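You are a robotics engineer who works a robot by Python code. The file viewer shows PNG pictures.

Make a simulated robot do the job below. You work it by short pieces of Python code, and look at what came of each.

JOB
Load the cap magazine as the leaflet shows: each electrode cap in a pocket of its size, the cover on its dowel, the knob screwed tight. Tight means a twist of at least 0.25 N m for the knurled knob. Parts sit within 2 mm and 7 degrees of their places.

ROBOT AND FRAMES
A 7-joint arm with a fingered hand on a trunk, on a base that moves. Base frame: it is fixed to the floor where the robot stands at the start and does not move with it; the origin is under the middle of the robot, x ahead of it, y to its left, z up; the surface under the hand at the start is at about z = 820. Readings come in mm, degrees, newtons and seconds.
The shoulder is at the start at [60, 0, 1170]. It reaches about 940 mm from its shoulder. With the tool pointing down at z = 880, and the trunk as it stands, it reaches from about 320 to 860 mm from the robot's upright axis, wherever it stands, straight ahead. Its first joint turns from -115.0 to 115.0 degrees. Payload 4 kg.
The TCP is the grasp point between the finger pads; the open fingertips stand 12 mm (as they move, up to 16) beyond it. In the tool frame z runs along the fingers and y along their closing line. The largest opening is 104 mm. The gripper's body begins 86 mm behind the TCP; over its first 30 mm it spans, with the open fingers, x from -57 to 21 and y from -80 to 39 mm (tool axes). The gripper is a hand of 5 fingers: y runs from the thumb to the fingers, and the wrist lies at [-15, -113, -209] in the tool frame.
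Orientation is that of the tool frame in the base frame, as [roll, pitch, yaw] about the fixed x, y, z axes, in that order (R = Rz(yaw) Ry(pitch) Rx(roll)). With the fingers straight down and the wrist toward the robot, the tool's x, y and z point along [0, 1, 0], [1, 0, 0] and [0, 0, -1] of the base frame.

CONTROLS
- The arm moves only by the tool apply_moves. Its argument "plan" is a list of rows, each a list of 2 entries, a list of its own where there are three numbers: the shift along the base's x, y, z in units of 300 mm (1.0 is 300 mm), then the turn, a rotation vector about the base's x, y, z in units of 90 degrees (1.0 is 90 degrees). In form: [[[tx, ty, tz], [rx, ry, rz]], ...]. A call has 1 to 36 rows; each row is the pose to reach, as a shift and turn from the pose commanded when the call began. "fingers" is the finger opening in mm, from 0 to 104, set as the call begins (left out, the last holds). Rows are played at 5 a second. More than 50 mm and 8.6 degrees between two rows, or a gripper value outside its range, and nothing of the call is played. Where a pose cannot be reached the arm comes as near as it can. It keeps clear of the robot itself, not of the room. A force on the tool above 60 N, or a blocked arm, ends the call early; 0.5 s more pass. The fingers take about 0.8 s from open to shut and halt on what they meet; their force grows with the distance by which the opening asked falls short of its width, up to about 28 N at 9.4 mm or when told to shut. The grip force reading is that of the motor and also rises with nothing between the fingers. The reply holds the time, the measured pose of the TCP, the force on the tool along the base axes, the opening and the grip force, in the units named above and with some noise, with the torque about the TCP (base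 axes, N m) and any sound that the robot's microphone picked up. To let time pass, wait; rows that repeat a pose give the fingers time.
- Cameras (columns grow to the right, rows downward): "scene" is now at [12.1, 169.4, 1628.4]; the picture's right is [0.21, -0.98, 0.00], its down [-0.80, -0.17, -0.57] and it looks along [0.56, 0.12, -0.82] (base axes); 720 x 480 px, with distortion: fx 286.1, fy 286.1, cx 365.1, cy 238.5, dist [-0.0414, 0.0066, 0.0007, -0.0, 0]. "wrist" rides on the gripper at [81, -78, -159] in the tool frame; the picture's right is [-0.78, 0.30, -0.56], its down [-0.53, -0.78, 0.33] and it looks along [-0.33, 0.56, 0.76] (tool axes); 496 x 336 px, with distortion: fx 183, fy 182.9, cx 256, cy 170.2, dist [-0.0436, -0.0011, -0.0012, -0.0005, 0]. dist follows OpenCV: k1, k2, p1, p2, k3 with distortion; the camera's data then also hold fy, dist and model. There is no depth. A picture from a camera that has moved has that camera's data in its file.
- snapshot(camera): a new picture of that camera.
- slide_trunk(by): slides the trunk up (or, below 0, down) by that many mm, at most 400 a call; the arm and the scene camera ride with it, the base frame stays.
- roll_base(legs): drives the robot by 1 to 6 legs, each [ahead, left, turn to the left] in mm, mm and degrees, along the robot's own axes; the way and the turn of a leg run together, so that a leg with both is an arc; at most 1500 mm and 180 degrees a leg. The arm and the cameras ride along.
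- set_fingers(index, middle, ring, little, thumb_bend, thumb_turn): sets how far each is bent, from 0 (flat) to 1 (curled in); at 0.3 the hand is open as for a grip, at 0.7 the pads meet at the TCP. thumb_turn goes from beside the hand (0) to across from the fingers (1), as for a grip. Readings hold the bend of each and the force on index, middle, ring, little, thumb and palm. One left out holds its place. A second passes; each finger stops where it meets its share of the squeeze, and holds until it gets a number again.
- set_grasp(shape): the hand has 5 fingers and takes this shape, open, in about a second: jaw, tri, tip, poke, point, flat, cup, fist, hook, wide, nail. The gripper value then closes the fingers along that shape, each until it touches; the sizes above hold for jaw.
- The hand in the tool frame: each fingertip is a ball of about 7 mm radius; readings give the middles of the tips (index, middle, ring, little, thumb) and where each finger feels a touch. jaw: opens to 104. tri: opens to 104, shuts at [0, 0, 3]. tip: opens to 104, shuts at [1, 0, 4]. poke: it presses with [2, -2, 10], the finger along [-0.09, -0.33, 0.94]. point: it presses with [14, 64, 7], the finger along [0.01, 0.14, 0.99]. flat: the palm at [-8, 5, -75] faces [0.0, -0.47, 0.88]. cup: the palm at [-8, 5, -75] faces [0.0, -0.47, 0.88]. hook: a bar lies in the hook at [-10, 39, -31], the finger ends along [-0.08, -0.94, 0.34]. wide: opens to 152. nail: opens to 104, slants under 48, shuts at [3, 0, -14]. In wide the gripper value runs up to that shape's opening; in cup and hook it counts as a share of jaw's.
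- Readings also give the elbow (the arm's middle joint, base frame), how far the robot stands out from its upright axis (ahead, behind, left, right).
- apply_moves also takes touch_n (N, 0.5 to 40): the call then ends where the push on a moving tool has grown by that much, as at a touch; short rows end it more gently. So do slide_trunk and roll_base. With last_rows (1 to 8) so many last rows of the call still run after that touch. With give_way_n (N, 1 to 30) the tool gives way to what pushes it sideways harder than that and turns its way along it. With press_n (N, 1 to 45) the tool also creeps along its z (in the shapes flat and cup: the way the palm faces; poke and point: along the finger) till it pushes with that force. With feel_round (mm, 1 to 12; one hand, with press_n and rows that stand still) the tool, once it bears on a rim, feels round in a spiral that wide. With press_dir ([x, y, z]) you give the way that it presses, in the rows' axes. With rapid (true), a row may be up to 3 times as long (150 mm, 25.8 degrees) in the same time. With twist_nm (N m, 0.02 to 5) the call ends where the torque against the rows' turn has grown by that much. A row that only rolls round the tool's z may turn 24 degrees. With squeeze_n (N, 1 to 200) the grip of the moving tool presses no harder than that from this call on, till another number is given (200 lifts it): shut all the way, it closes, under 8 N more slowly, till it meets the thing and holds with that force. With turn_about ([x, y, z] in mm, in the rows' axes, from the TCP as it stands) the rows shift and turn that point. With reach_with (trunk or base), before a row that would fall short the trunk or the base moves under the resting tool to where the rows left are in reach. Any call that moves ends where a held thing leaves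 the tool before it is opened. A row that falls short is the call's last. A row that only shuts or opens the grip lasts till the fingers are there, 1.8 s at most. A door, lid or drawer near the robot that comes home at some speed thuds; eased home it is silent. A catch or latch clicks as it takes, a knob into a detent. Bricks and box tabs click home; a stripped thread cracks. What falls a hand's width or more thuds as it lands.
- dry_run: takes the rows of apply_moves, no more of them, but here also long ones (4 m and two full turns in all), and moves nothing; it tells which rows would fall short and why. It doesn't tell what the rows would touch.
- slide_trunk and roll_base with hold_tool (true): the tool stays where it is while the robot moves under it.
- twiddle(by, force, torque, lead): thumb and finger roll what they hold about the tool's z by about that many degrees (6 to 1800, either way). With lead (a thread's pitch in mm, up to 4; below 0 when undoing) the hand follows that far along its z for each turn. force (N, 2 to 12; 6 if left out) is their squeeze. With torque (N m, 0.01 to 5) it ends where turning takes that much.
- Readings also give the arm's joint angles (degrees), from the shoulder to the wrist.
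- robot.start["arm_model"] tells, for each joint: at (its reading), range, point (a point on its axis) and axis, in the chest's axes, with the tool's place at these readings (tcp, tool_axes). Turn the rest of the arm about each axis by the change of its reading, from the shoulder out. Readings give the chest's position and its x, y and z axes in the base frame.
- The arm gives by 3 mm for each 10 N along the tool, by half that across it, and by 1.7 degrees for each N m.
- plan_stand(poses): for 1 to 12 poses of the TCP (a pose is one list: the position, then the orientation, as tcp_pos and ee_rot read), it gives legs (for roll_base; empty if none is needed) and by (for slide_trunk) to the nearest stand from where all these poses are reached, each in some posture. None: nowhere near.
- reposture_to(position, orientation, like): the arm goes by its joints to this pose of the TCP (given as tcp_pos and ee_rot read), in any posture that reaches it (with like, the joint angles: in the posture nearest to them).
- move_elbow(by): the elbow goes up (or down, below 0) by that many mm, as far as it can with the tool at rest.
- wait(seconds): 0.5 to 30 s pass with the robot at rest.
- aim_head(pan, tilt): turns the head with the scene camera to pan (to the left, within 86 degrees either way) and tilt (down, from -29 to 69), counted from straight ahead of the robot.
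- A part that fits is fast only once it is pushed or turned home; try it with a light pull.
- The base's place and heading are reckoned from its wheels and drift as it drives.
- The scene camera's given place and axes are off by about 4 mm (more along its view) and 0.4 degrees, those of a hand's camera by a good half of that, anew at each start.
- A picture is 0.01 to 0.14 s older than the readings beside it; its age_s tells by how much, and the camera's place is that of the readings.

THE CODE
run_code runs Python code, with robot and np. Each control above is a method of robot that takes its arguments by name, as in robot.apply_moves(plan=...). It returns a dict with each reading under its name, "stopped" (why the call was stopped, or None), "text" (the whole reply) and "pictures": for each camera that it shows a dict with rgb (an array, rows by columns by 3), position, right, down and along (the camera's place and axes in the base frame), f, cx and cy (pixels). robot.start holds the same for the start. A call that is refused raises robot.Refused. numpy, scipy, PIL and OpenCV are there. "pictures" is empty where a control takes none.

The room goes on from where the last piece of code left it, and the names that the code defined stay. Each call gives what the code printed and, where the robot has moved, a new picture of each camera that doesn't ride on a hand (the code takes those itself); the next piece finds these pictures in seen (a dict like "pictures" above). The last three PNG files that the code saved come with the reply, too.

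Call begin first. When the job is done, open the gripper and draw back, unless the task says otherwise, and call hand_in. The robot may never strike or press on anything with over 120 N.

Request:
begin()

```text
The code runs in /workdir/runs/start0.
time_s: 0.0
tcp_pos: [469.2, 108.0, 1165.8]
ee_rot: [-180.0, 0.1, 90.0]
contact_force: [-0.4, 1.0, 0.9]
torque: [-0.02, -0.02, 0.02]
grip_width: 103.4
gripper_force: 0.1
shape: jaw
bend: [0.3, 0.3, 0.3, 0.3, 0.3, 0.97]
finger forces: [0.1, 0.0, 0.1, 0.0, 0.1, 0.0]
fingertips: [[6.3, 57.7, 3.2], [-10.2, 58.7, 4.2], [-28.0, 59.8, 0.1], [-42.7, 57.2, -19.3], [-0.2, -59.2, 1.7]]
joint angles: [-16.7, -1.8, 0.6, 116.2, -20.0, 31.5, 31.2]
elbow: [51.6, -3.4, 1523.3]
trunk travel left (down, up): [-750.0, 240.0]
robot x, y, heading: [0.4, 0.7, 0.3]
stands out: [544.0, 276.0, 276.0, 276.0]
chest position: [1.4, 1.3, 1170.2]
chest axes: [[1.0, 0.0, -0.0007], [0.0, 1.0, -0.0008], [0.0007, 0.0008, 1.0]]
head pan, tilt: [12.1, 55.2]
at 0 s; pictures: scene
```

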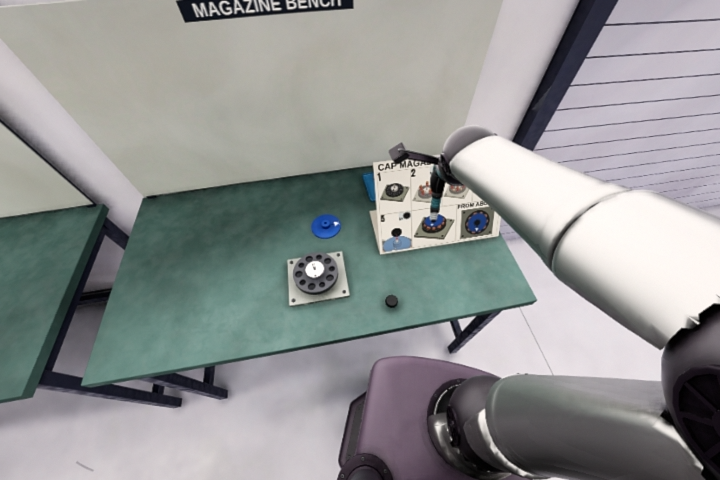

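```python
from PIL import Image
import cv2, json
print({k:(v if k not in('pictures','text') else None) for k,v in robot.start.items()})
def save(p,name,scale=2,crop=None):
    im=Image.fromarray(p['rgb'])
    if crop: im=im.crop(crop)
    im=im.resize((int(im.width*scale),int(im.height*scale)),Image.LANCZOS)
    im.save(name)
s=robot.snapshot(camera='scene'); w=robot.snapshot(camera='wrist')
print(s.keys()); 
ps=s['pictures']['scene']; pw=w['pictures']['wrist']
print({k:v for k,v in ps.items() if k!='rgb'});print({k:v for k,v in pw.items() if k!='rgb'})
save(ps,'s.png',4,(270,130,530,330)); save(pw,'w.png',2)
```

```text
{'stopped': None, 'text': None, 'time_s': 0.0, 'tcp_pos': [469.2, 108.0, 1165.8], 'ee_rot': [-180.0, 0.1, 90.0], 'contact_force': [-0.4, 1.0, 0.9], 'torque': [-0.02, -0.02, 0.02], 'grip_width': 103.4, 'gripper_force': 0.1, 'shape': 'jaw', 'bend': [0.3, 0.3, 0.3, 0.3, 0.3, 0.97], 'finger forces': [0.1, 0.0, 0.1, 0.0, 0.1, 0.0], 'fingertips': [[6.3, 57.7, 3.2], [-10.2, 58.7, 4.2], [-28.0, 59.8, 0.1], [-42.7, 57.2, -19.3], [-0.2, -59.2, 1.7]], 'joint angles': [-16.7, -1.8, 0.6, 116.2, -20.0, 31.5, 31.2], 'elbow': [51.6, -3.4, 1523.3], 'trunk travel left (down, up)': [-750.0, 240.0], 'robot x, y, heading': [0.4, 0.7, 0.3], 'stands out': [544.0, 276.0, 276.0, 276.0], 'chest position': [1.4, 1.3, 1170.2], 'chest axes': [[1.0, 0.0, -0.0007], [0.0, 1.0, -0.0008], [0.0007, 0.0008, 1.0]], 'head pan, tilt': [12.1, 55.2], 'pictures': None, 'arm_model': {'at': [-16.69, -1.79, 0.58, 116.16, -19.99, 31.46, 31.19], 'range': [[-112.0, 112.0], [-18.0, 155.0], [-147.0, 147.0], [2.0, 152.0], [-164.0, 164.0], [-115.0, 115.0], [-172.0, 172.0]], 'point': [[59.3, -0.9, -99.8], [59.2, -1.0, 0.2], [56.0, -2.0, 105.1], [48.5, -4.4, 350.0], [146.0, 25.9, 303.9], [353.1, 90.3, 205.8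], [395.2, 90.3, 150.0]], 'axis': [[0.0007, 0.0008, -1.0], [-0.2872, 0.9579, 0.0006], [-0.0306, -0.0098, 0.9995], [-0.2968, 0.9549, 0.0003], [0.8702, 0.2706, -0.4118], [-0.4134, 0.8557, -0.3112], [0.6023, 0.0006, -0.7983]], 'slides': [False, False, False, False, False, False, False], 'tcp': [466.7, 105.5, -3.3], 'tool_axes': [[0.0, 1.0, 0.0008], [1.0, 0.0, 0.0006], [0.0006, 0.0008, -1.0]]}}
dict_keys(['stopped', 'text', 'taken', 'pictures'])
{'position': array([  12.1,  169.4, 1628.4]), 'right': array([ 2.096e-01, -9.778e-01,  7.000e-04]), 'down': array([-0.8035, -0.1726, -0.5697]), 'along': array([ 0.5571,  0.1188, -0.8219]), 'f': 286.1, 'cx': 365.1, 'cy': 238.5, 'fy': 286.1, 'dist': array([-0.0414,  0.0066,  0.0007, -0.    ,  0.    ]), 'model': 'radial', 'age_s': 0.054}
{'position': array([ 389.9,  188.2, 1325.2]), 'right': array([ 0.2969, -0.7752,  0.5575]), 'down': array([-0.7767, -0.5357, -0.3313]), 'along': array([ 0.5555, -0.3347, -0.7612]), 'f': 183.0, 'cx': 256.0, 'cy': 170.2, 'fy': 182.9, 'dist': array([-0.0436, -0.0011, -0.0012, -0.0005,  0.    ]), 'model': 'radial', 'age_s': 0.023}
at 0 s; pictures: s.png, w.png
```

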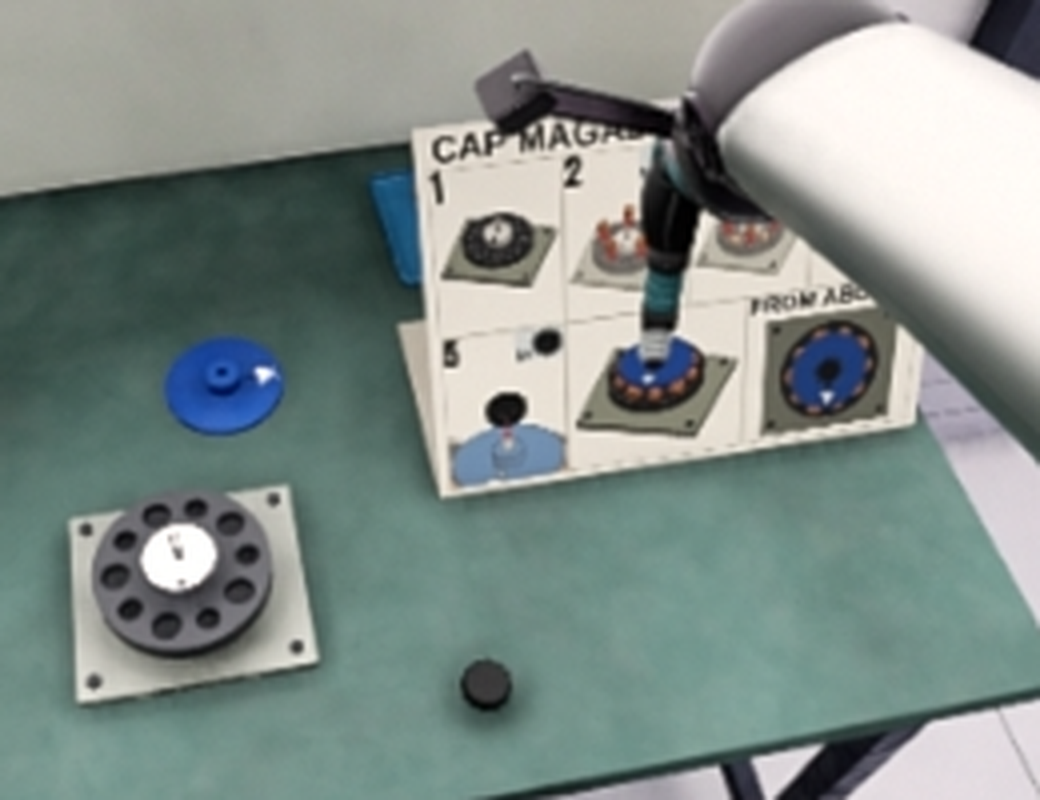

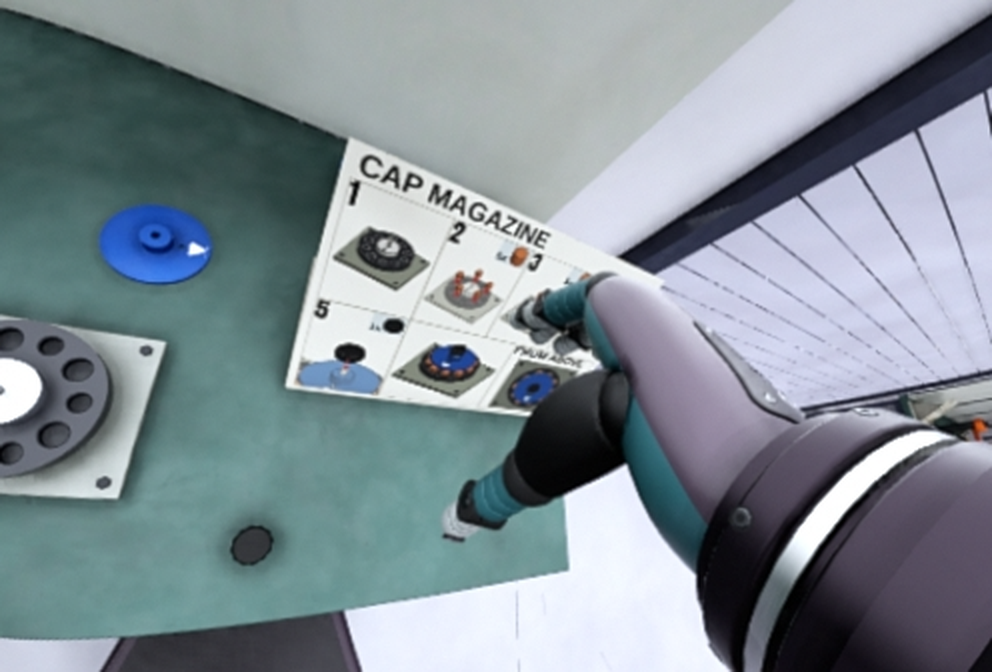

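```python
from scipy.spatial.transform import Rotation as Rot
import time
def K(p): return np.array([[p['f'],0,p['cx']],[0,p.get('fy',p['f']),p['cy']],[0,0,1.]])
def Rc(p): return np.stack([p['right'],p['down'],p['along']],1)
def ray(p,u,v):
    n=cv2.undistortPoints(np.array([[[u,v]]],float),K(p),np.array(p['dist'],float))[0,0]
    d=Rc(p)@np.array([n[0],n[1],1.]); return d/np.linalg.norm(d)
def onz(p,u,v,z):
    d=ray(p,u,v); o=np.array(p['position']); return o+d*(z-o[2])/d[2]
def proj(p,P):
    P=np.atleast_2d(np.array(P,float)); c=(P-p['position'])@Rc(p)
    uv,_=cv2.projectPoints(c,np.zeros(3),np.zeros(3),K(p),np.array(p['dist'],float)); return uv[:,0,:]
def tri(obs):
    A=np.zeros((3,3));b=np.zeros(3)
    for p,u,v in obs:
        d=ray(p,u,v);M=np.eye(3)-np.outer(d,d);A+=M;b+=M@p['position']
    X=np.linalg.solve(A,b)
    return X,[np.round(proj(p,X)[0]-[u,v],1) for p,u,v in obs]
np.set_printoptions(precision=2,suppress=True,linewidth=160)
def S(x,y): return (ps,270+x/4,130+y/4)
def W(x,y): return (pw,x/2,y/2)
print('cover',tri([S(222,373),W(156,235)]))
print('knob',tri([S(486,683),W(251,545)]))
print('plate FR',tri([S(318,662),W(119,498)]))
print('plate BR',tri([S(289,485),W(166,342)]))
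print('leaf TL',tri([S(413,128),W(349,138)]))
print('leaf BL',tri([S(441,497),W(286,388)]))
for n,uv in dict(tFL=(82,386),tFR=(537,301),tBL=(144,197),leafBR=(499,236),leafback=(369.5,211),blue1=(363,174),blue2=(371,201),mag=(315,270),plFL=(290,305),plBL=(287,260)).items(): print(n,onz(ps,*uv,820))
```

```text
cover (array([581.66, 432.43, 839.08]), [array([-0.1, -0. ]), array([0.1, 0.2])])
knob (array([347.66, 162.14, 837.33]), [array([-0.2,  0. ]), array([0.3, 0.1])])
plate FR (array([342.39, 287.51, 826.52]), [array([-0.,  0.]), array([0., 0.])])
plate BR (array([486.58, 347.92, 832.04]), [array([-0.2, -0.1]), array([0.3, 0.3])])
leaf TL (array([ 629.09,  277.67, 1096.59]), [array([0.1, 0.5]), array([ 0.1, -1. ])])
leaf BL (array([504.5 , 223.36, 826.56]), [array([0., 0.]), array([-0., -0.])])
tFL [-53.7  912.11 820.  ]
tFR [ 444.49 -271.15  820.  ]
tBL [ 572.14 1176.79  820.  ]
leafBR [ 668.85 -168.63  820.  ]
leafback [684.03 296.23 820.  ]
blue1 [871.86 361.85 820.  ]
blue2 [733.63 300.61 820.  ]
mag [406.56 417.24 820.  ]
plFL [278.08 454.13 820.  ]
plBL [422.53 518.53 820.  ]
at 0 s; pictures: none, as the robot has not moved
```

```python
last={}
def upd(r):
    global last
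    if 'tcp_pos' in r: last=r
    return r
last=robot.start
def pose(r=None):
    r=r or last
    return np.array(r['tcp_pos'],float),Rot.from_euler('xyz',r['ee_rot'],degrees=True).as_matrix()
def brief(r=None):
    r=r or last
    print('t',r['time_s'],'stop',r['stopped'],'pos',r['tcp_pos'],'rot',r['ee_rot'],'F',r['contact_force'],'T',r['torque'],'w',r['grip_width'],'gf',r['gripper_force'],'ff',r['finger forces'])
def rows_to(P,R=None,step=40,astep=7.5,P0=None,R0=None):
    p0,r0=pose()
    if P0 is not None:p0=P0
    if R0 is not None:r0=R0
    d=np.array(P,float)-p0
    rv=np.zeros(3) if R is None else Rot.from_matrix(R@r0.T).as_rotvec(degrees=True)
    n=int(max(1,np.ceil(np.linalg.norm(d)/step),np.ceil(np.linalg.norm(rv)/astep)))
    return [[list(d*(i+1)/n/300),list(rv*(i+1)/n/90)] for i in range(n)]
def goto(P,R=None,step=40,astep=7.5,hold=0,quiet=False,**kw):
    rows=rows_to(P,R,step,astep)
    rows+= [rows[-1]]*hold
    assert len(rows)<=36,len(rows)
    r=upd(robot.apply_moves(plan=rows,**kw))
    if not quiet: brief(r)
    return r
def dry(P,R=None):
    r=robot.dry_run(plan=rows_to(P,R)); print(r['text']); return r
def Rz(a): return Rot.from_euler('z',a,degrees=True).as_matrix()
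def Rax(ax,a): ax=np.array(ax,float); return Rot.from_rotvec(ax/np.linalg.norm(ax)*a,degrees=True).as_matrix()
RD=np.array([[0,1,0],[1,0,0],[0,0,-1.]])
def down(yaw): return Rz(yaw)@RD
def eul(R): return list(Rot.from_matrix(R).as_euler('xyz',degrees=True))
p0,R0=pose(robot.start)
Rtc=R0.T@Rc(pw); ptc=R0.T@(pw['position']-p0); print(Rtc,ptc)
TA=22.8
def T2B(u,v,z): return Rz(TA)@np.array([u,v,z],float)
def B2T(P): return Rz(-TA)@np.array(P,float)
def snapw(): return robot.snapshot(camera='wrist')['pictures']['wrist']
def snaps(): return robot.snapshot(camera='scene')['pictures']['scene']
print(B2T(p0),B2T(pw['position']))
print(robot.start['text'])
R1=Rax(T2B(0,1,0),-15)@down(TA+20)
for v in (-60,-200,-330):
    cam=T2B(400,v,1160); P=cam-R1@ptc; print(B2T(P),B2T(R1@Rtc[:,2])); dry(P,R1)
```

```text
[[-0.78 -0.54 -0.33]
 [ 0.3  -0.78  0.56]
 [-0.56  0.33  0.76]] [  79.92  -79.3  -159.54]
[ 474.39  -82.26 1165.8 ] [ 432.36   22.4  1325.2 ]
time_s: 0.0
tcp_pos: [469.2, 108.0, 1165.8]
ee_rot: [-180.0, 0.1, 90.0]
contact_force: [-0.4, 1.0, 0.9]
torque: [-0.02, -0.02, 0.02]
grip_width: 103.4
gripper_force: 0.1
shape: jaw
bend: [0.3, 0.3, 0.3, 0.3, 0.3, 0.97]
finger forces: [0.1, 0.0, 0.1, 0.0, 0.1, 0.0]
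fingertips: [[6.3, 57.7, 3.2], [-10.2, 58.7, 4.2], [-28.0, 59.8, 0.1], [-42.7, 57.2, -19.3], [-0.2, -59.2, 1.7]]
joint angles: [-16.7, -1.8, 0.6, 116.2, -20.0, 31.5, 31.2]
elbow: [51.6, -3.4, 1523.3]
trunk travel left (down, up): [-750.0, 240.0]
robot x, y, heading: [0.4, 0.7, 0.3]
stands out: [544.0, 276.0, 276.0, 276.0]
chest position: [1.4, 1.3, 1170.2]
chest axes: [[1.0, 0.0, -0.0007], [0.0, 1.0, -0.0008], [0.0007, 0.0008, 1.0]]
head pan, tilt: [12.1, 55.2]
[ 539.67 -107.98 1032.26] [ 0.81 -0.12 -0.57]
every row is in reach
fingertips at the last pose, as now bent (base frame): [[575.0, 151.0, 1043.0], [587.0, 140.0, 1044.0], [598.0, 127.0, 1049.0], [602.0, 112.0, 1069.0], [496.0, 69.0, 1016.0]]
[ 539.67 -247.98 1032.26] [ 0.81 -0.12 -0.57]
every row is in reach
fingertips at the last pose, as now bent (base frame): [[629.0, 22.0, 1043.0], [642.0, 11.0, 1044.0], [652.0, -2.0, 1049.0], [656.0, -17.0, 1069.0], [551.0, -60.0, 1016.0]]
[ 539.67 -377.98 1032.26] [ 0.81 -0.12 -0.57]
every row is in reach
fingertips at the last pose, as now bent (base frame): [[680.0, -97.0, 1043.0], [692.0, -109.0, 1044.0], [703.0, -122.0, 1049.0], [707.0, -137.0, 1069.0], [601.0, -180.0, 1016.0]]
at 0 s; pictures: scene
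```

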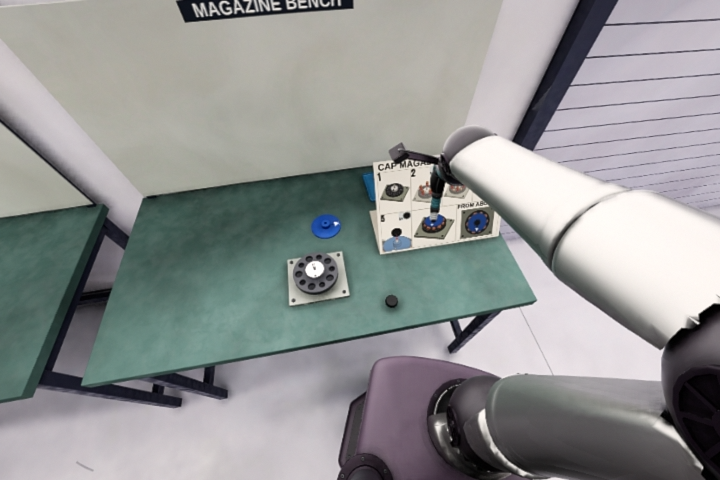

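```python
def rectify(p,O,ex,ey,w,h,s):
    xs,ys=np.meshgrid(np.arange(int(w*s))/s,np.arange(int(h*s))/s)
    P=O+xs[...,None]*ex+ys[...,None]*ey
    c=(P-p['position'])@Rc(p)
    x=c[...,0]/c[...,2];y=c[...,1]/c[...,2];k1,k2,p1,p2,k3=p['dist'];r2=x*x+y*y
    f=1+k1*r2+k2*r2*r2+k3*r2**3
    u=p['f']*(x*f+2*p1*x*y+p2*(r2+2*x*x))+p['cx'];v=p['fy']*(y*f+p1*(r2+2*y*y)+2*p2*x*y)+p['cy']
    bad=(c[...,2]<=0)|(r2>5);u[bad]=-10
    return cv2.remap(p['rgb'],u.astype('f4'),v.astype('f4'),cv2.INTER_CUBIC)
LO=np.array([629.09,277.67,1096.59]);Lex=T2B(0,-1,0);Ley=np.array([504.5,223.36,826.56])-LO;Ley/=np.linalg.norm(Ley)
leaf=[]
for i,v in enumerate((-130,-330)):
    cam=T2B(400,v,1150); P=cam-R1@ptc
    goto(P,R1,hold=2)
    p=snapw();leaf.append(p)
    Image.fromarray(rectify(p,LO-10*Lex-10*Ley,Lex,Ley,450,325,2.6)).save(f'l{i}.png')
save(p,'w.png',2)
```

```text
t 3.1 stop None pos [565.8, 42.9, 1023.8] rot [165.8, 4.9, 132.1] F [1.2, 0.0, -0.2] T [0.04, -0.01, -0.01] w 104.1 gf 0.1 ff [0.1, 0.0, 0.0, 0.1, 0.1, 0.0]
t 4.5 stop None pos [642.8, -137.7, 1022.6] rot [165.8, 4.8, 132.4] F [-0.6, -0.7, 0.2] T [0.01, 0.02, -0.03] w 104.1 gf 0.1 ff [0.0, 0.1, 0.1, 0.0, 0.1, 0.0]
at 5 s; pictures: scene, l0.png, l1.png, w.png
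```

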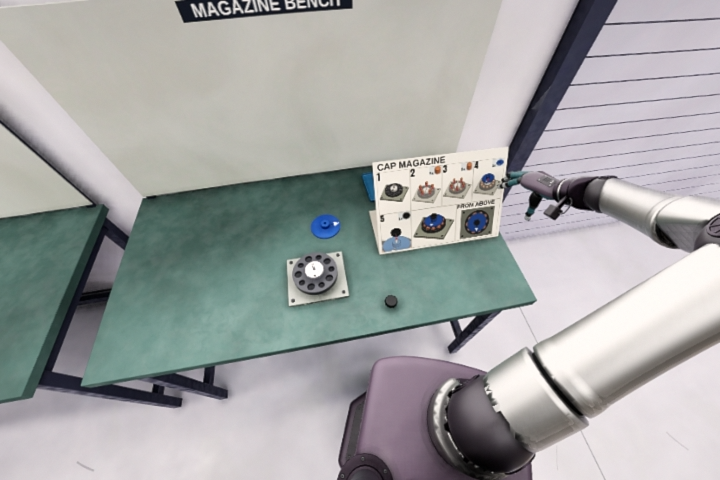

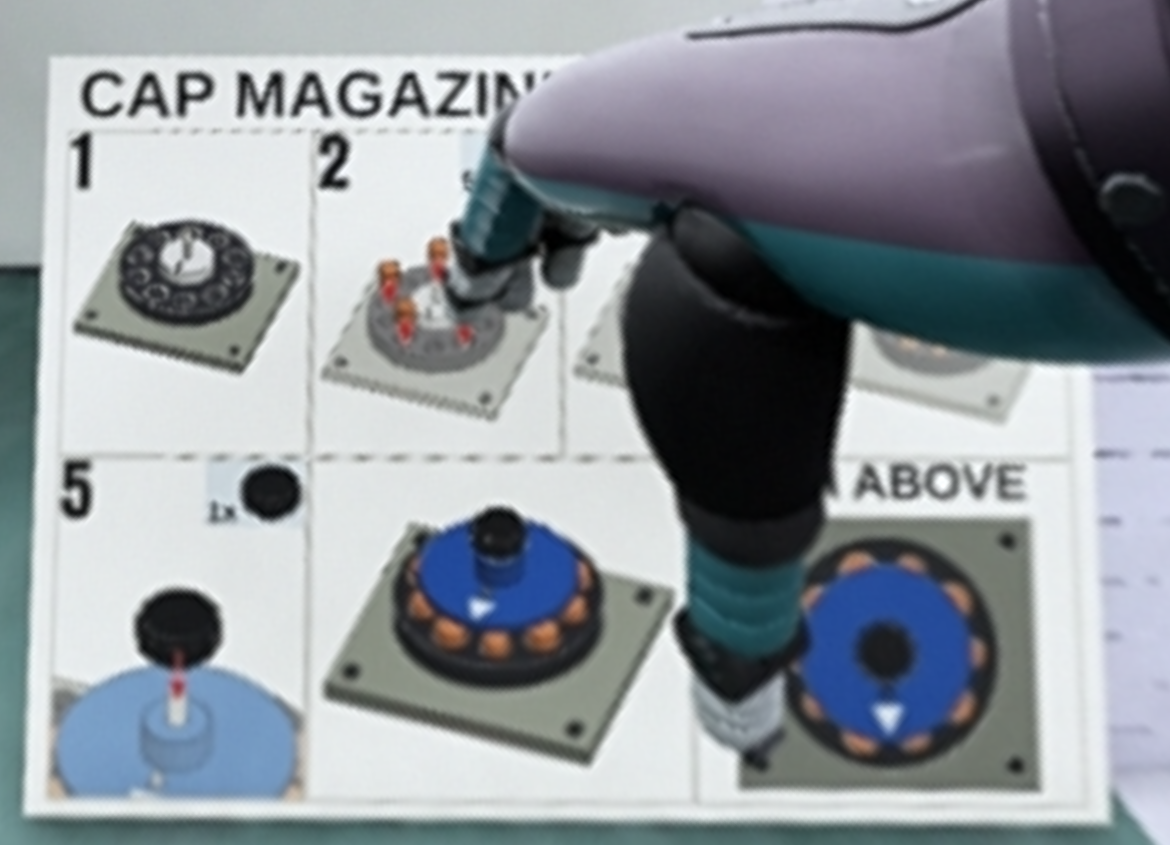

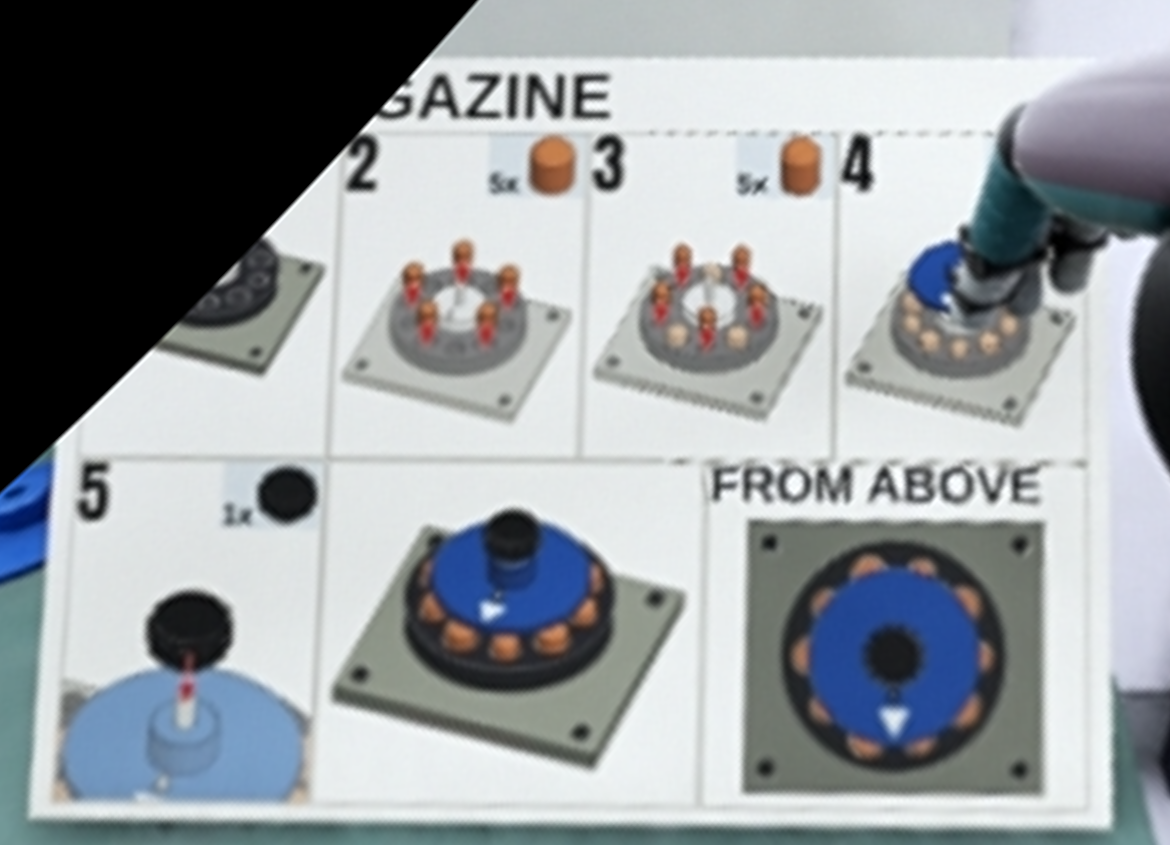

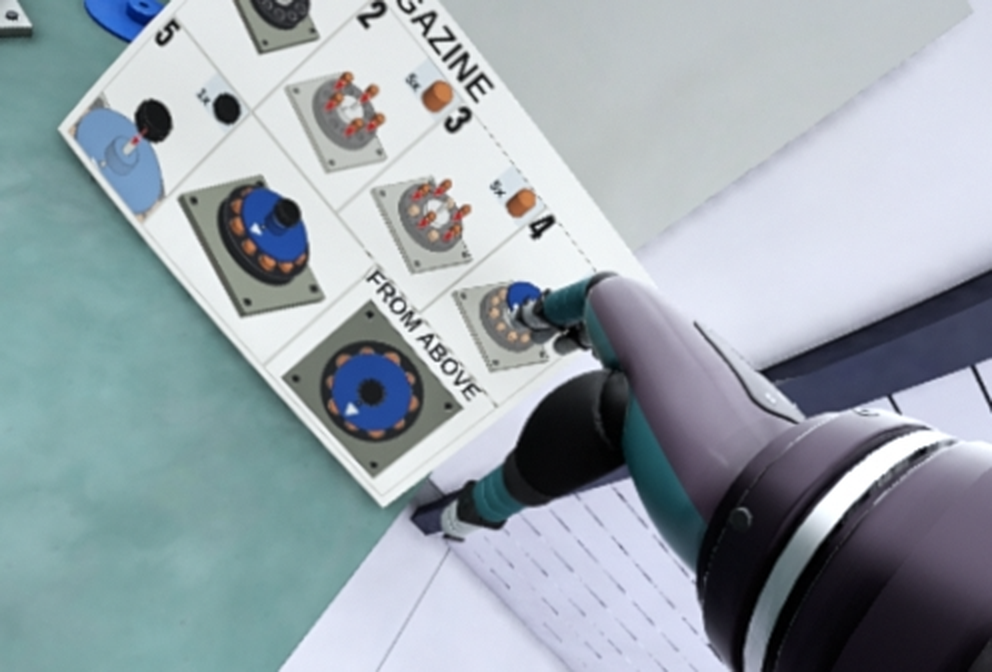

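```python
cam=T2B(420,-405,1170); P=cam-R1@ptc
goto(P,R1,hold=2)
p=snapw();leaf.append(p)
Image.fromarray(rectify(p,LO+100*Lex+20*Ley,Lex,Ley,320,160,4)).save('l2.png')
```

```text
t 5.6 stop None pos [690.3, -203.0, 1041.3] rot [166.2, 5.2, 132.4] F [-0.1, -0.5, -1.0] T [0.01, 0.02, -0.01] w 104.1 gf 0.0 ff [0.0, 0.0, 0.0, 0.0, 0.0, 0.0]
at 6 s; pictures: scene, l2.png
```

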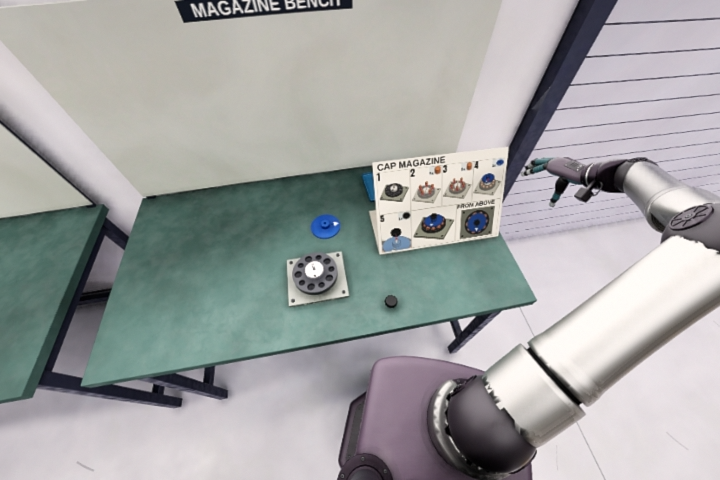

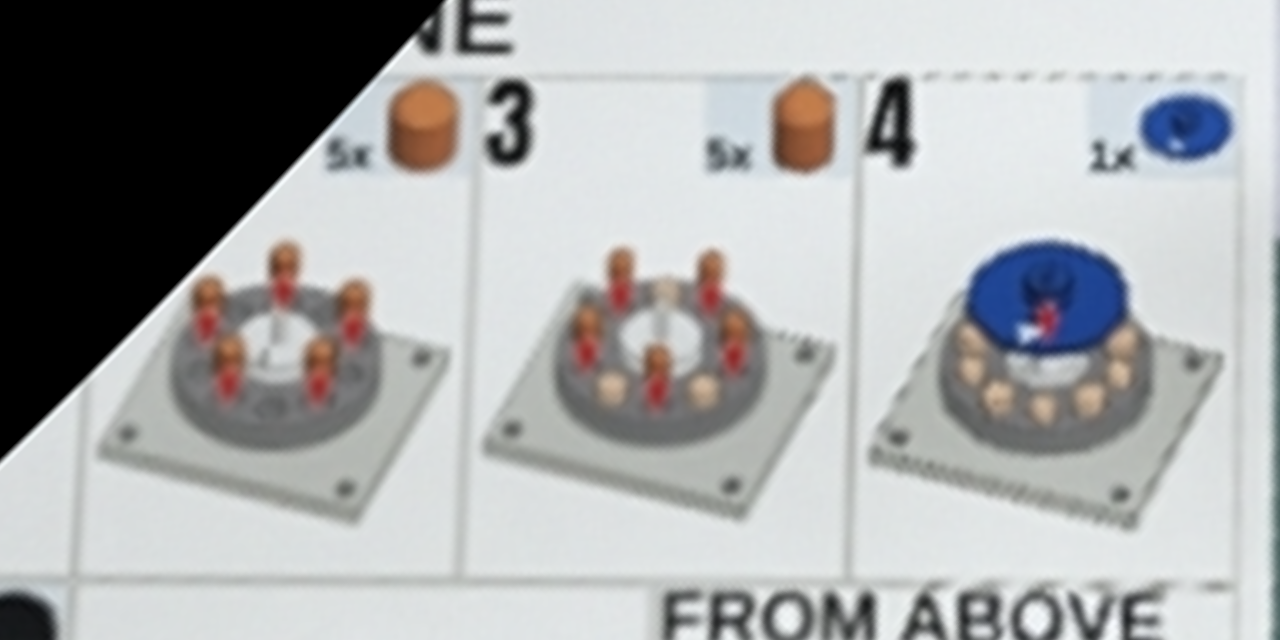

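```python
goto(T2B(480,-300,1220),down(TA))
goto(T2B(560,60,1220),down(TA))
goto(T2B(760,60,1200),down(TA),hold=2)
p=snapw(); pb=p; save(p,'w.png',2.5)
print(last['joint angles'],last['elbow'])
```

```text
t 7.6 stop None pos [559.9, -91.2, 1219.1] rot [180.0, 0.4, 112.4] F [0.3, -0.2, 0.0] T [0.03, -0.01, 0.0] w 104.1 gf 0.0 ff [0.0, 0.0, 0.1, 0.0, 0.1, 0.0]
t 11.1 stop None pos [492.4, 274.8, 1221.0] rot [179.9, 0.1, 112.9] F [0.2, 0.8, 0.7] T [0.03, 0.0, -0.01] w 104.1 gf 0.1 ff [0.0, 0.1, 0.1, 0.0, 0.0, 0.0]
t 13.0 stop None pos [676.6, 348.4, 1200.1] rot [-180.0, 0.1, 112.9] F [0.2, -0.4, 0.2] T [-0.01, 0.0, 0.01] w 104.1 gf 0.0 ff [0.0, 0.0, 0.0, 0.0, 0.0, 0.1]
[-19.2, 45.0, 23.2, 48.4, -26.3, 53.1, 16.8] [294.0, 81.3, 1416.4]
at 13 s; pictures: scene, w.png
```

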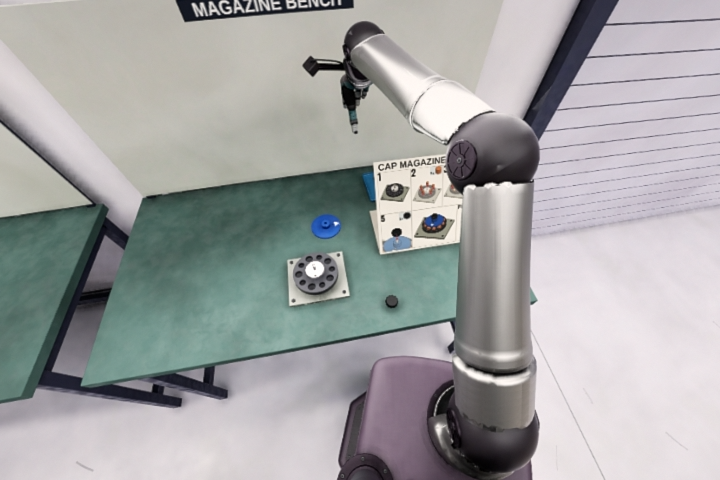

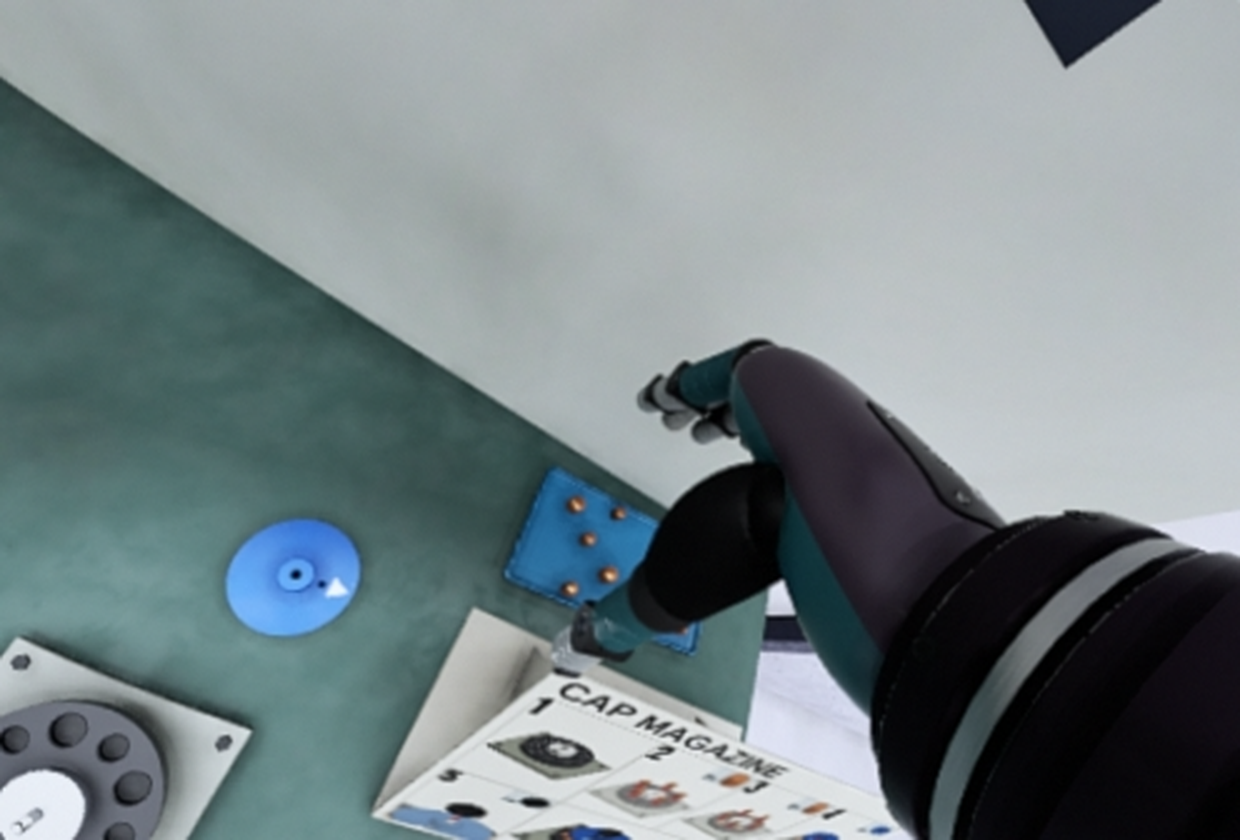

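```python
R2=Rax(T2B(0,1,0),15)@down(TA+10)
for v in(-100,-260):
    dry(T2B(740,v,1200),R2)
print(onz(pb,555/2.5,467/2.5,828),B2T(onz(pb,555/2.5,467/2.5,828)),B2T(onz(pb,503/2.5,577/2.5,828)),B2T(onz(pb,695/2.5,655/2.5,828)))
print('wall',B2T(onz(pb,0,80/2.5,820)),B2T(onz(pb,555/2.5,440/2.5,820)))
print('leafbase',B2T(onz(pb,475/2.5,608/2.5,822)),B2T(onz(pb,375/2.5,815/2.5,822)))
goto(T2B(760,-200,1200),down(TA),hold=2)
p=snapw(); pb2=p; save(p,'w.png',2.5)
```

```text
every row is in reach
fingertips at the last pose, as now bent (base frame): [[766.0, 231.0, 1182.0], [775.0, 217.0, 1180.0], [785.0, 203.0, 1183.0], [796.0, 191.0, 1201.0], [674.0, 164.0, 1212.0]]
would fall short: row 7, 8 (row 7: joint 4 at its end (1 is at the shoulder); short by 30.0 mm and 2.0 degrees; the last pose is in reach with the trunk moved by 150.0 mm; with reach_with the robot looks for a place from which the rows are in reach)
fingertips at the last pose, as now bent (base frame): [[828.0, 83.0, 1182.0], [837.0, 69.0, 1180.0], [847.0, 55.0, 1183.0], [858.0, 44.0, 1201.0], [736.0, 17.0, 1212.0]]
[862.86 361.59 828.  ] [935.56  -1.03 828.  ] [785.77  -2.24 828.  ] [ 802.26 -291.6   828.  ]
wall [971.96 701.16 820.  ] [973.5   13.16 820.  ]
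leafbase [745.42   9.33 822.  ] [555.28   8.33 822.  ]
t 15.8 stop None pos [778.8, 109.9, 1198.8] rot [-180.0, -0.4, 112.6] F [0.0, -0.8, 0.0] T [0.0, 0.01, -0.01] w 104.1 gf 0.0 ff [0.0, 0.0, 0.1, 0.0, 0.0, 0.1]
at 16 s; pictures: scene, w.png
```

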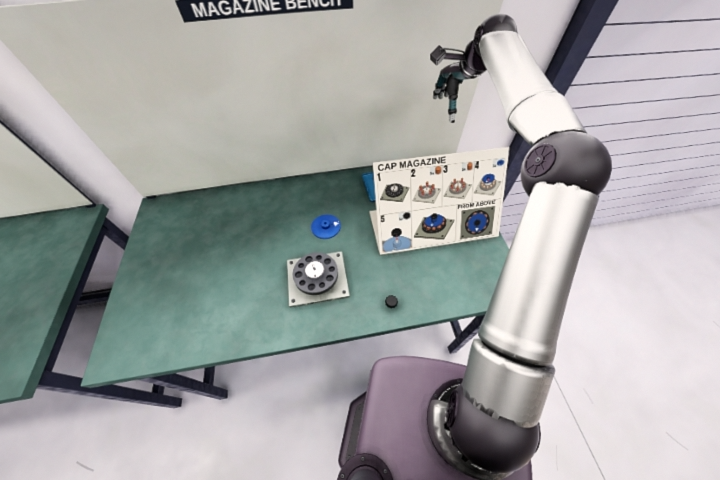

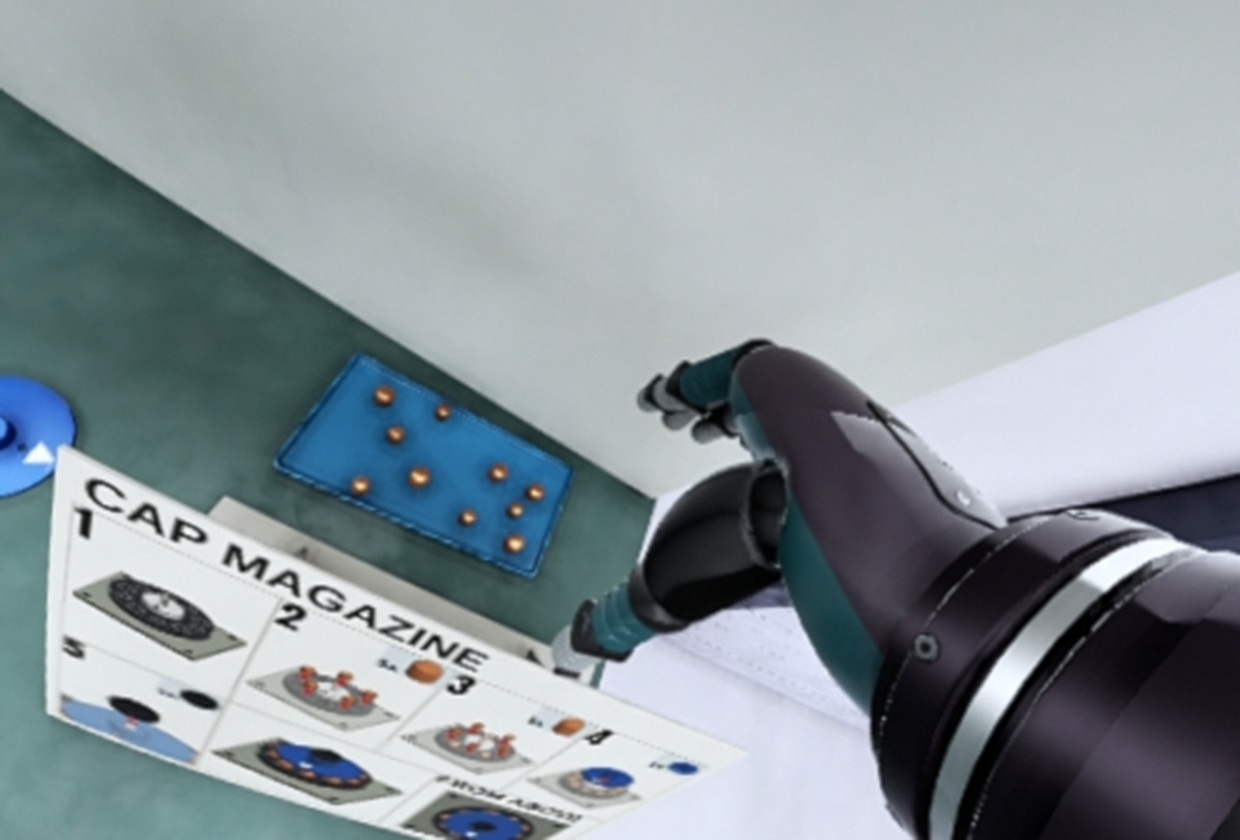

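```python
def w2(p,x,y,s=2.5): return (p,(x+.5)/s-.5,(y+.5)/s-.5)
capuv=[(383,396),(443,411),(395,434),(419,477),(360,485),(498,472),(535,492),(515,511),(467,517),(514,544)]
for uv in capuv: print(B2T(onz(*w2(pb2,*uv),838)))
for a,b in zip(capuv[:5],[(576,505),(619,513),(588,539),(608,575),(570,589)]):
    X,e=tri([w2(pb2,*a),w2(pb,*b)]);print(B2T(X),e)
X,e=tri([w2(pb2,60,446),w2(pb,553,667),S(413,128),W(349,138)]);print('leafTL',B2T(X),e)
print('leafTR',B2T(onz(*w2(pb2,748,752),X[2])))
for uv in[(360,353),(273,463),(535,578),(573,465)]: print(B2T(onz(*w2(pb2,*uv),830)))
print(B2T(onz(*w2(pb2,655,497),820)))
save(pb2,'w.png',8,(100,130,240,240))
```

```text
[900.89 -46.83 838.  ]
[ 921.89 -107.03  838.  ]
[870.03 -79.82 838.  ]
[ 841.21 -124.82  838.  ]
[805.84 -81.38 838.  ]
[ 890.26 -196.08  838.  ]
[ 891.16 -246.69  838.  ]
[ 858.62 -235.08  838.  ]
[ 826.97 -190.03  838.  ]
[ 824.11 -251.04  838.  ]
[903.85 -45.84 831.01] [array([0., 0.]), array([0., 0.])]
[ 924.88 -106.86  831.59] [array([ 0., -0.]), array([-0.,  0.])]
[872.59 -79.23 830.3 ] [array([-0. ,  0.1]), array([ 0. , -0.1])]
[ 844.61 -124.92  826.97] [array([ 0., -0.]), array([0., 0.])]
[806.98 -80.92 831.73] [array([-0.1,  0.1]), array([ 0.1, -0.1])]
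leafTL [ 703.55   11.26 1081.08] [array([-0.7, -0.4]), array([2.5, 0.2]), array([-0.8,  1.1]), array([ 0.2, -0.4])]
leafTR [ 700.04 -409.   1081.08]
[934.64   0.83 830.  ]
[788.68  -5.58 830.  ]
[ 802.36 -292.93  830.  ]
[ 953.17 -278.93  830.  ]
[ 982.57 -417.04  820.  ]
at 16 s; pictures: w.png
```

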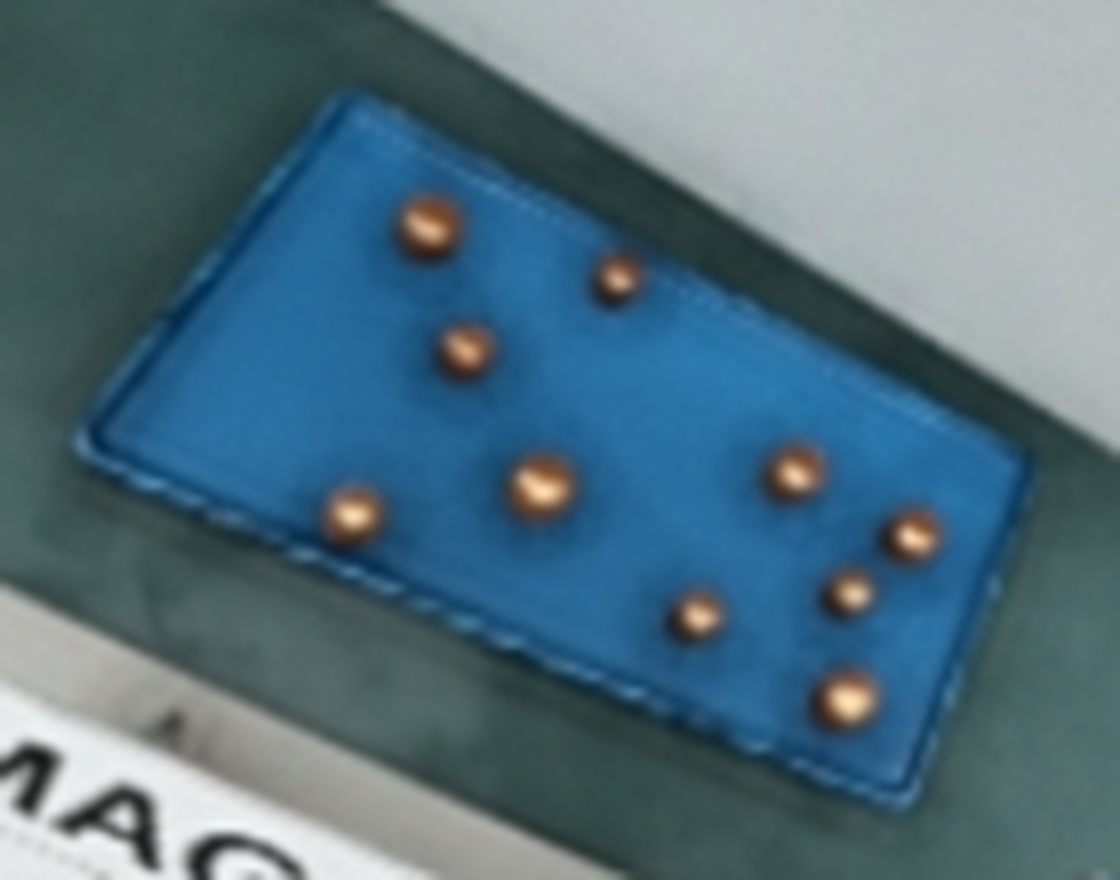

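```python
for uv in [(540,236),(720,205),(510,238),(450,352),(378,357),(349,404)]: print(uv,B2T(onz(ps,*uv,0)))
t0=time.time()
goto(T2B(560,100,1200),down(TA))
goto(T2B(520,170,1000),down(TA),hold=2)
p=snapw(); m1=p; save(p,'w.png',2.5)
print(time.time()-t0)
```

```text
(540, 236) [  978.02 -1280.11    -0.  ]
(720, 205) [  983.21 -2912.86     0.  ]
(510, 238) [ 1002.02 -1058.38     0.  ]
(450, 352) [ 357.12 -375.6     0.  ]
(378, 357) [406.68  16.96   0.  ]
(349, 404) [213.76 206.17   0.  ]
t 18.6 stop None pos [479.5, 310.0, 1198.7] rot [179.7, 0.3, 112.9] F [-1.3, -0.2, -0.8] T [-0.04, -0.02, -0.03] w 104.1 gf 0.1 ff [0.1, 0.1, 0.0, 0.1, 0.1, 0.0]
t 20.4 stop None pos [414.1, 358.0, 1002.0] rot [-179.6, 0.0, 112.8] F [-0.5, -0.4, 0.6] T [-0.02, 0.02, -0.03] w 104.1 gf 0.1 ff [0.0, 0.1, 0.1, 0.0, 0.1, 0.0]
6.396193027496338
at 20 s; pictures: scene, w.png
```

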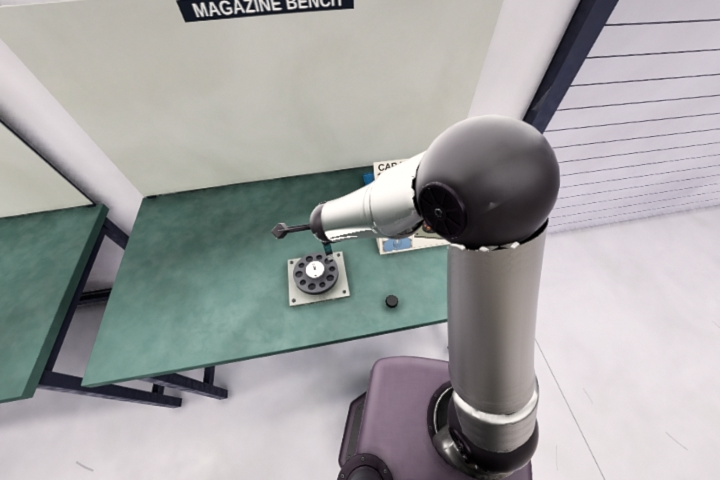

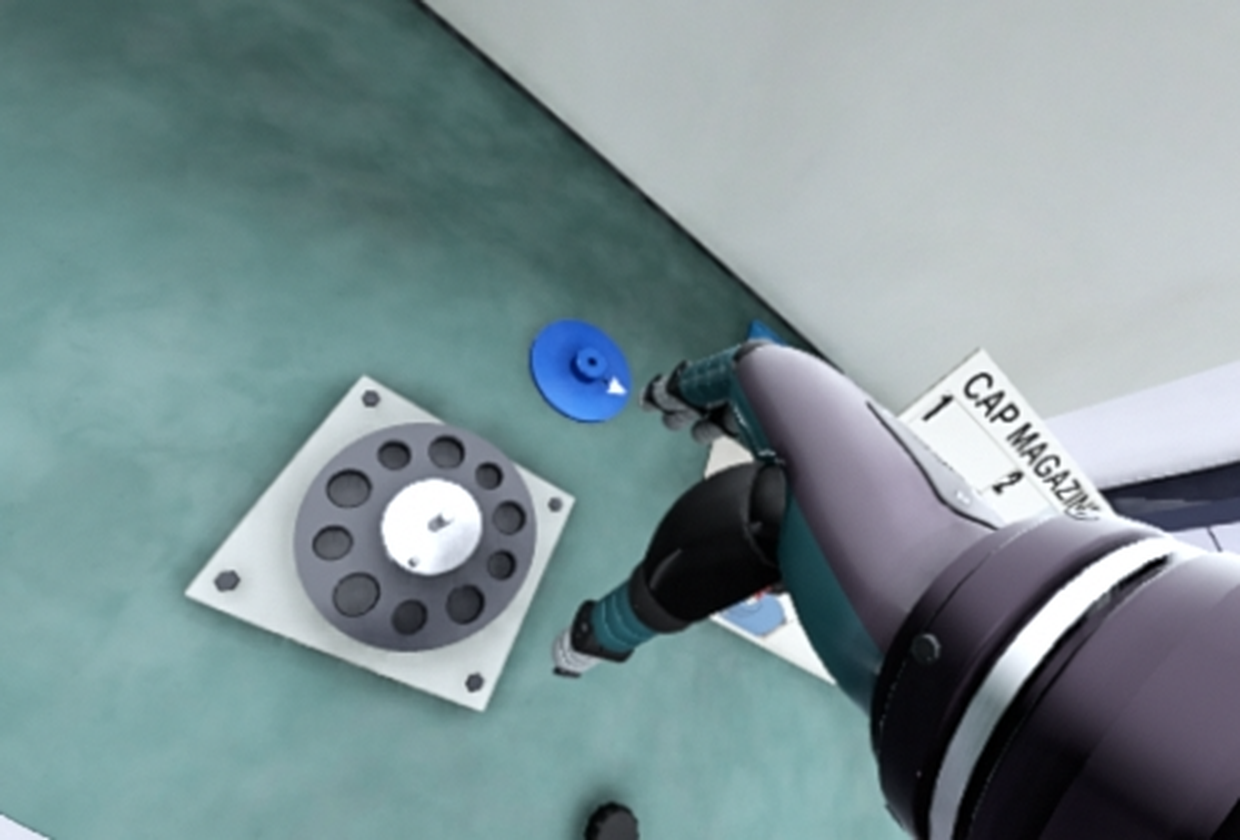

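```python
upd(robot.set_grasp(shape='tip')); print(last['fingertips'],last['grip_width'],last['bend'])
MC=T2B(530,222,850)
def shot():
    robot.wait(seconds=0.5)
    rs=[upd(robot.wait(seconds=0.5))]
    p=snapw(); p['tcp'],p['R']=pose(); p['joints']=last['joint angles']
    return p
views=[]
def view(yaw,off,z,tilt=(0,0)):
    R=down(TA+yaw)@Rot.from_euler('xy',tilt,degrees=True).as_matrix()
    P=MC-down(TA+yaw)@np.array([off[0],off[1],0]); P[2]=z
    goto(P,R,hold=1); p=shot(); views.append(p); return p
p=view(0,(60,-10),925); save(p,'w0.png',2.5)
p=view(-45,(60,-10),925); save(p,'w1.png',2.5)
p=view(45,(60,-10),925); save(p,'w2.png',2.5)
print([ (p['R'].T@(p['position']-p['tcp'])) for p in views])
```

```text
[[0.8, 58.0, 2.7], [-8.7, -2.9, -44.3], [-25.0, -7.7, -52.3], [-37.0, -9.4, -57.2], [-0.2, -59.2, 1.7]] 103.1 [0.31, 0.92, 0.93, 0.93, 0.3, 0.97]
t 23.5 stop None pos [434.7, 355.5, 925.5] rot [179.9, -0.3, 112.7] F [0.0, 0.7, -0.9] T [0.01, -0.01, -0.03] w 103.9 gf 0.1 ff [0.0, 0.0, 0.1, 0.0, 0.0, 0.1]
t 26.5 stop None pos [387.8, 353.7, 924.4] rot [179.8, 0.2, 67.8] F [0.4, -0.2, 0.1] T [-0.01, 0.01, 0.0] w 103.9 gf 0.1 ff [0.1, 0.0, 0.0, 0.1, 0.0, 0.0]
t 30.5 stop None pos [460.8, 397.3, 924.5] rot [-179.6, -0.1, 157.8] F [-0.6, 0.1, 0.6] T [-0.03, 0.01, -0.01] w 103.9 gf 0.1 ff [0.1, 0.0, 0.1, 0.0, 0.1, 0.0]
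[array([  81.17,  -78.52, -159.91]), array([  79.94,  -78.43, -160.35]), array([  80.78,  -79.71, -160.09])]
at 31 s; pictures: scene, w0.png, w1.png, w2.png
```

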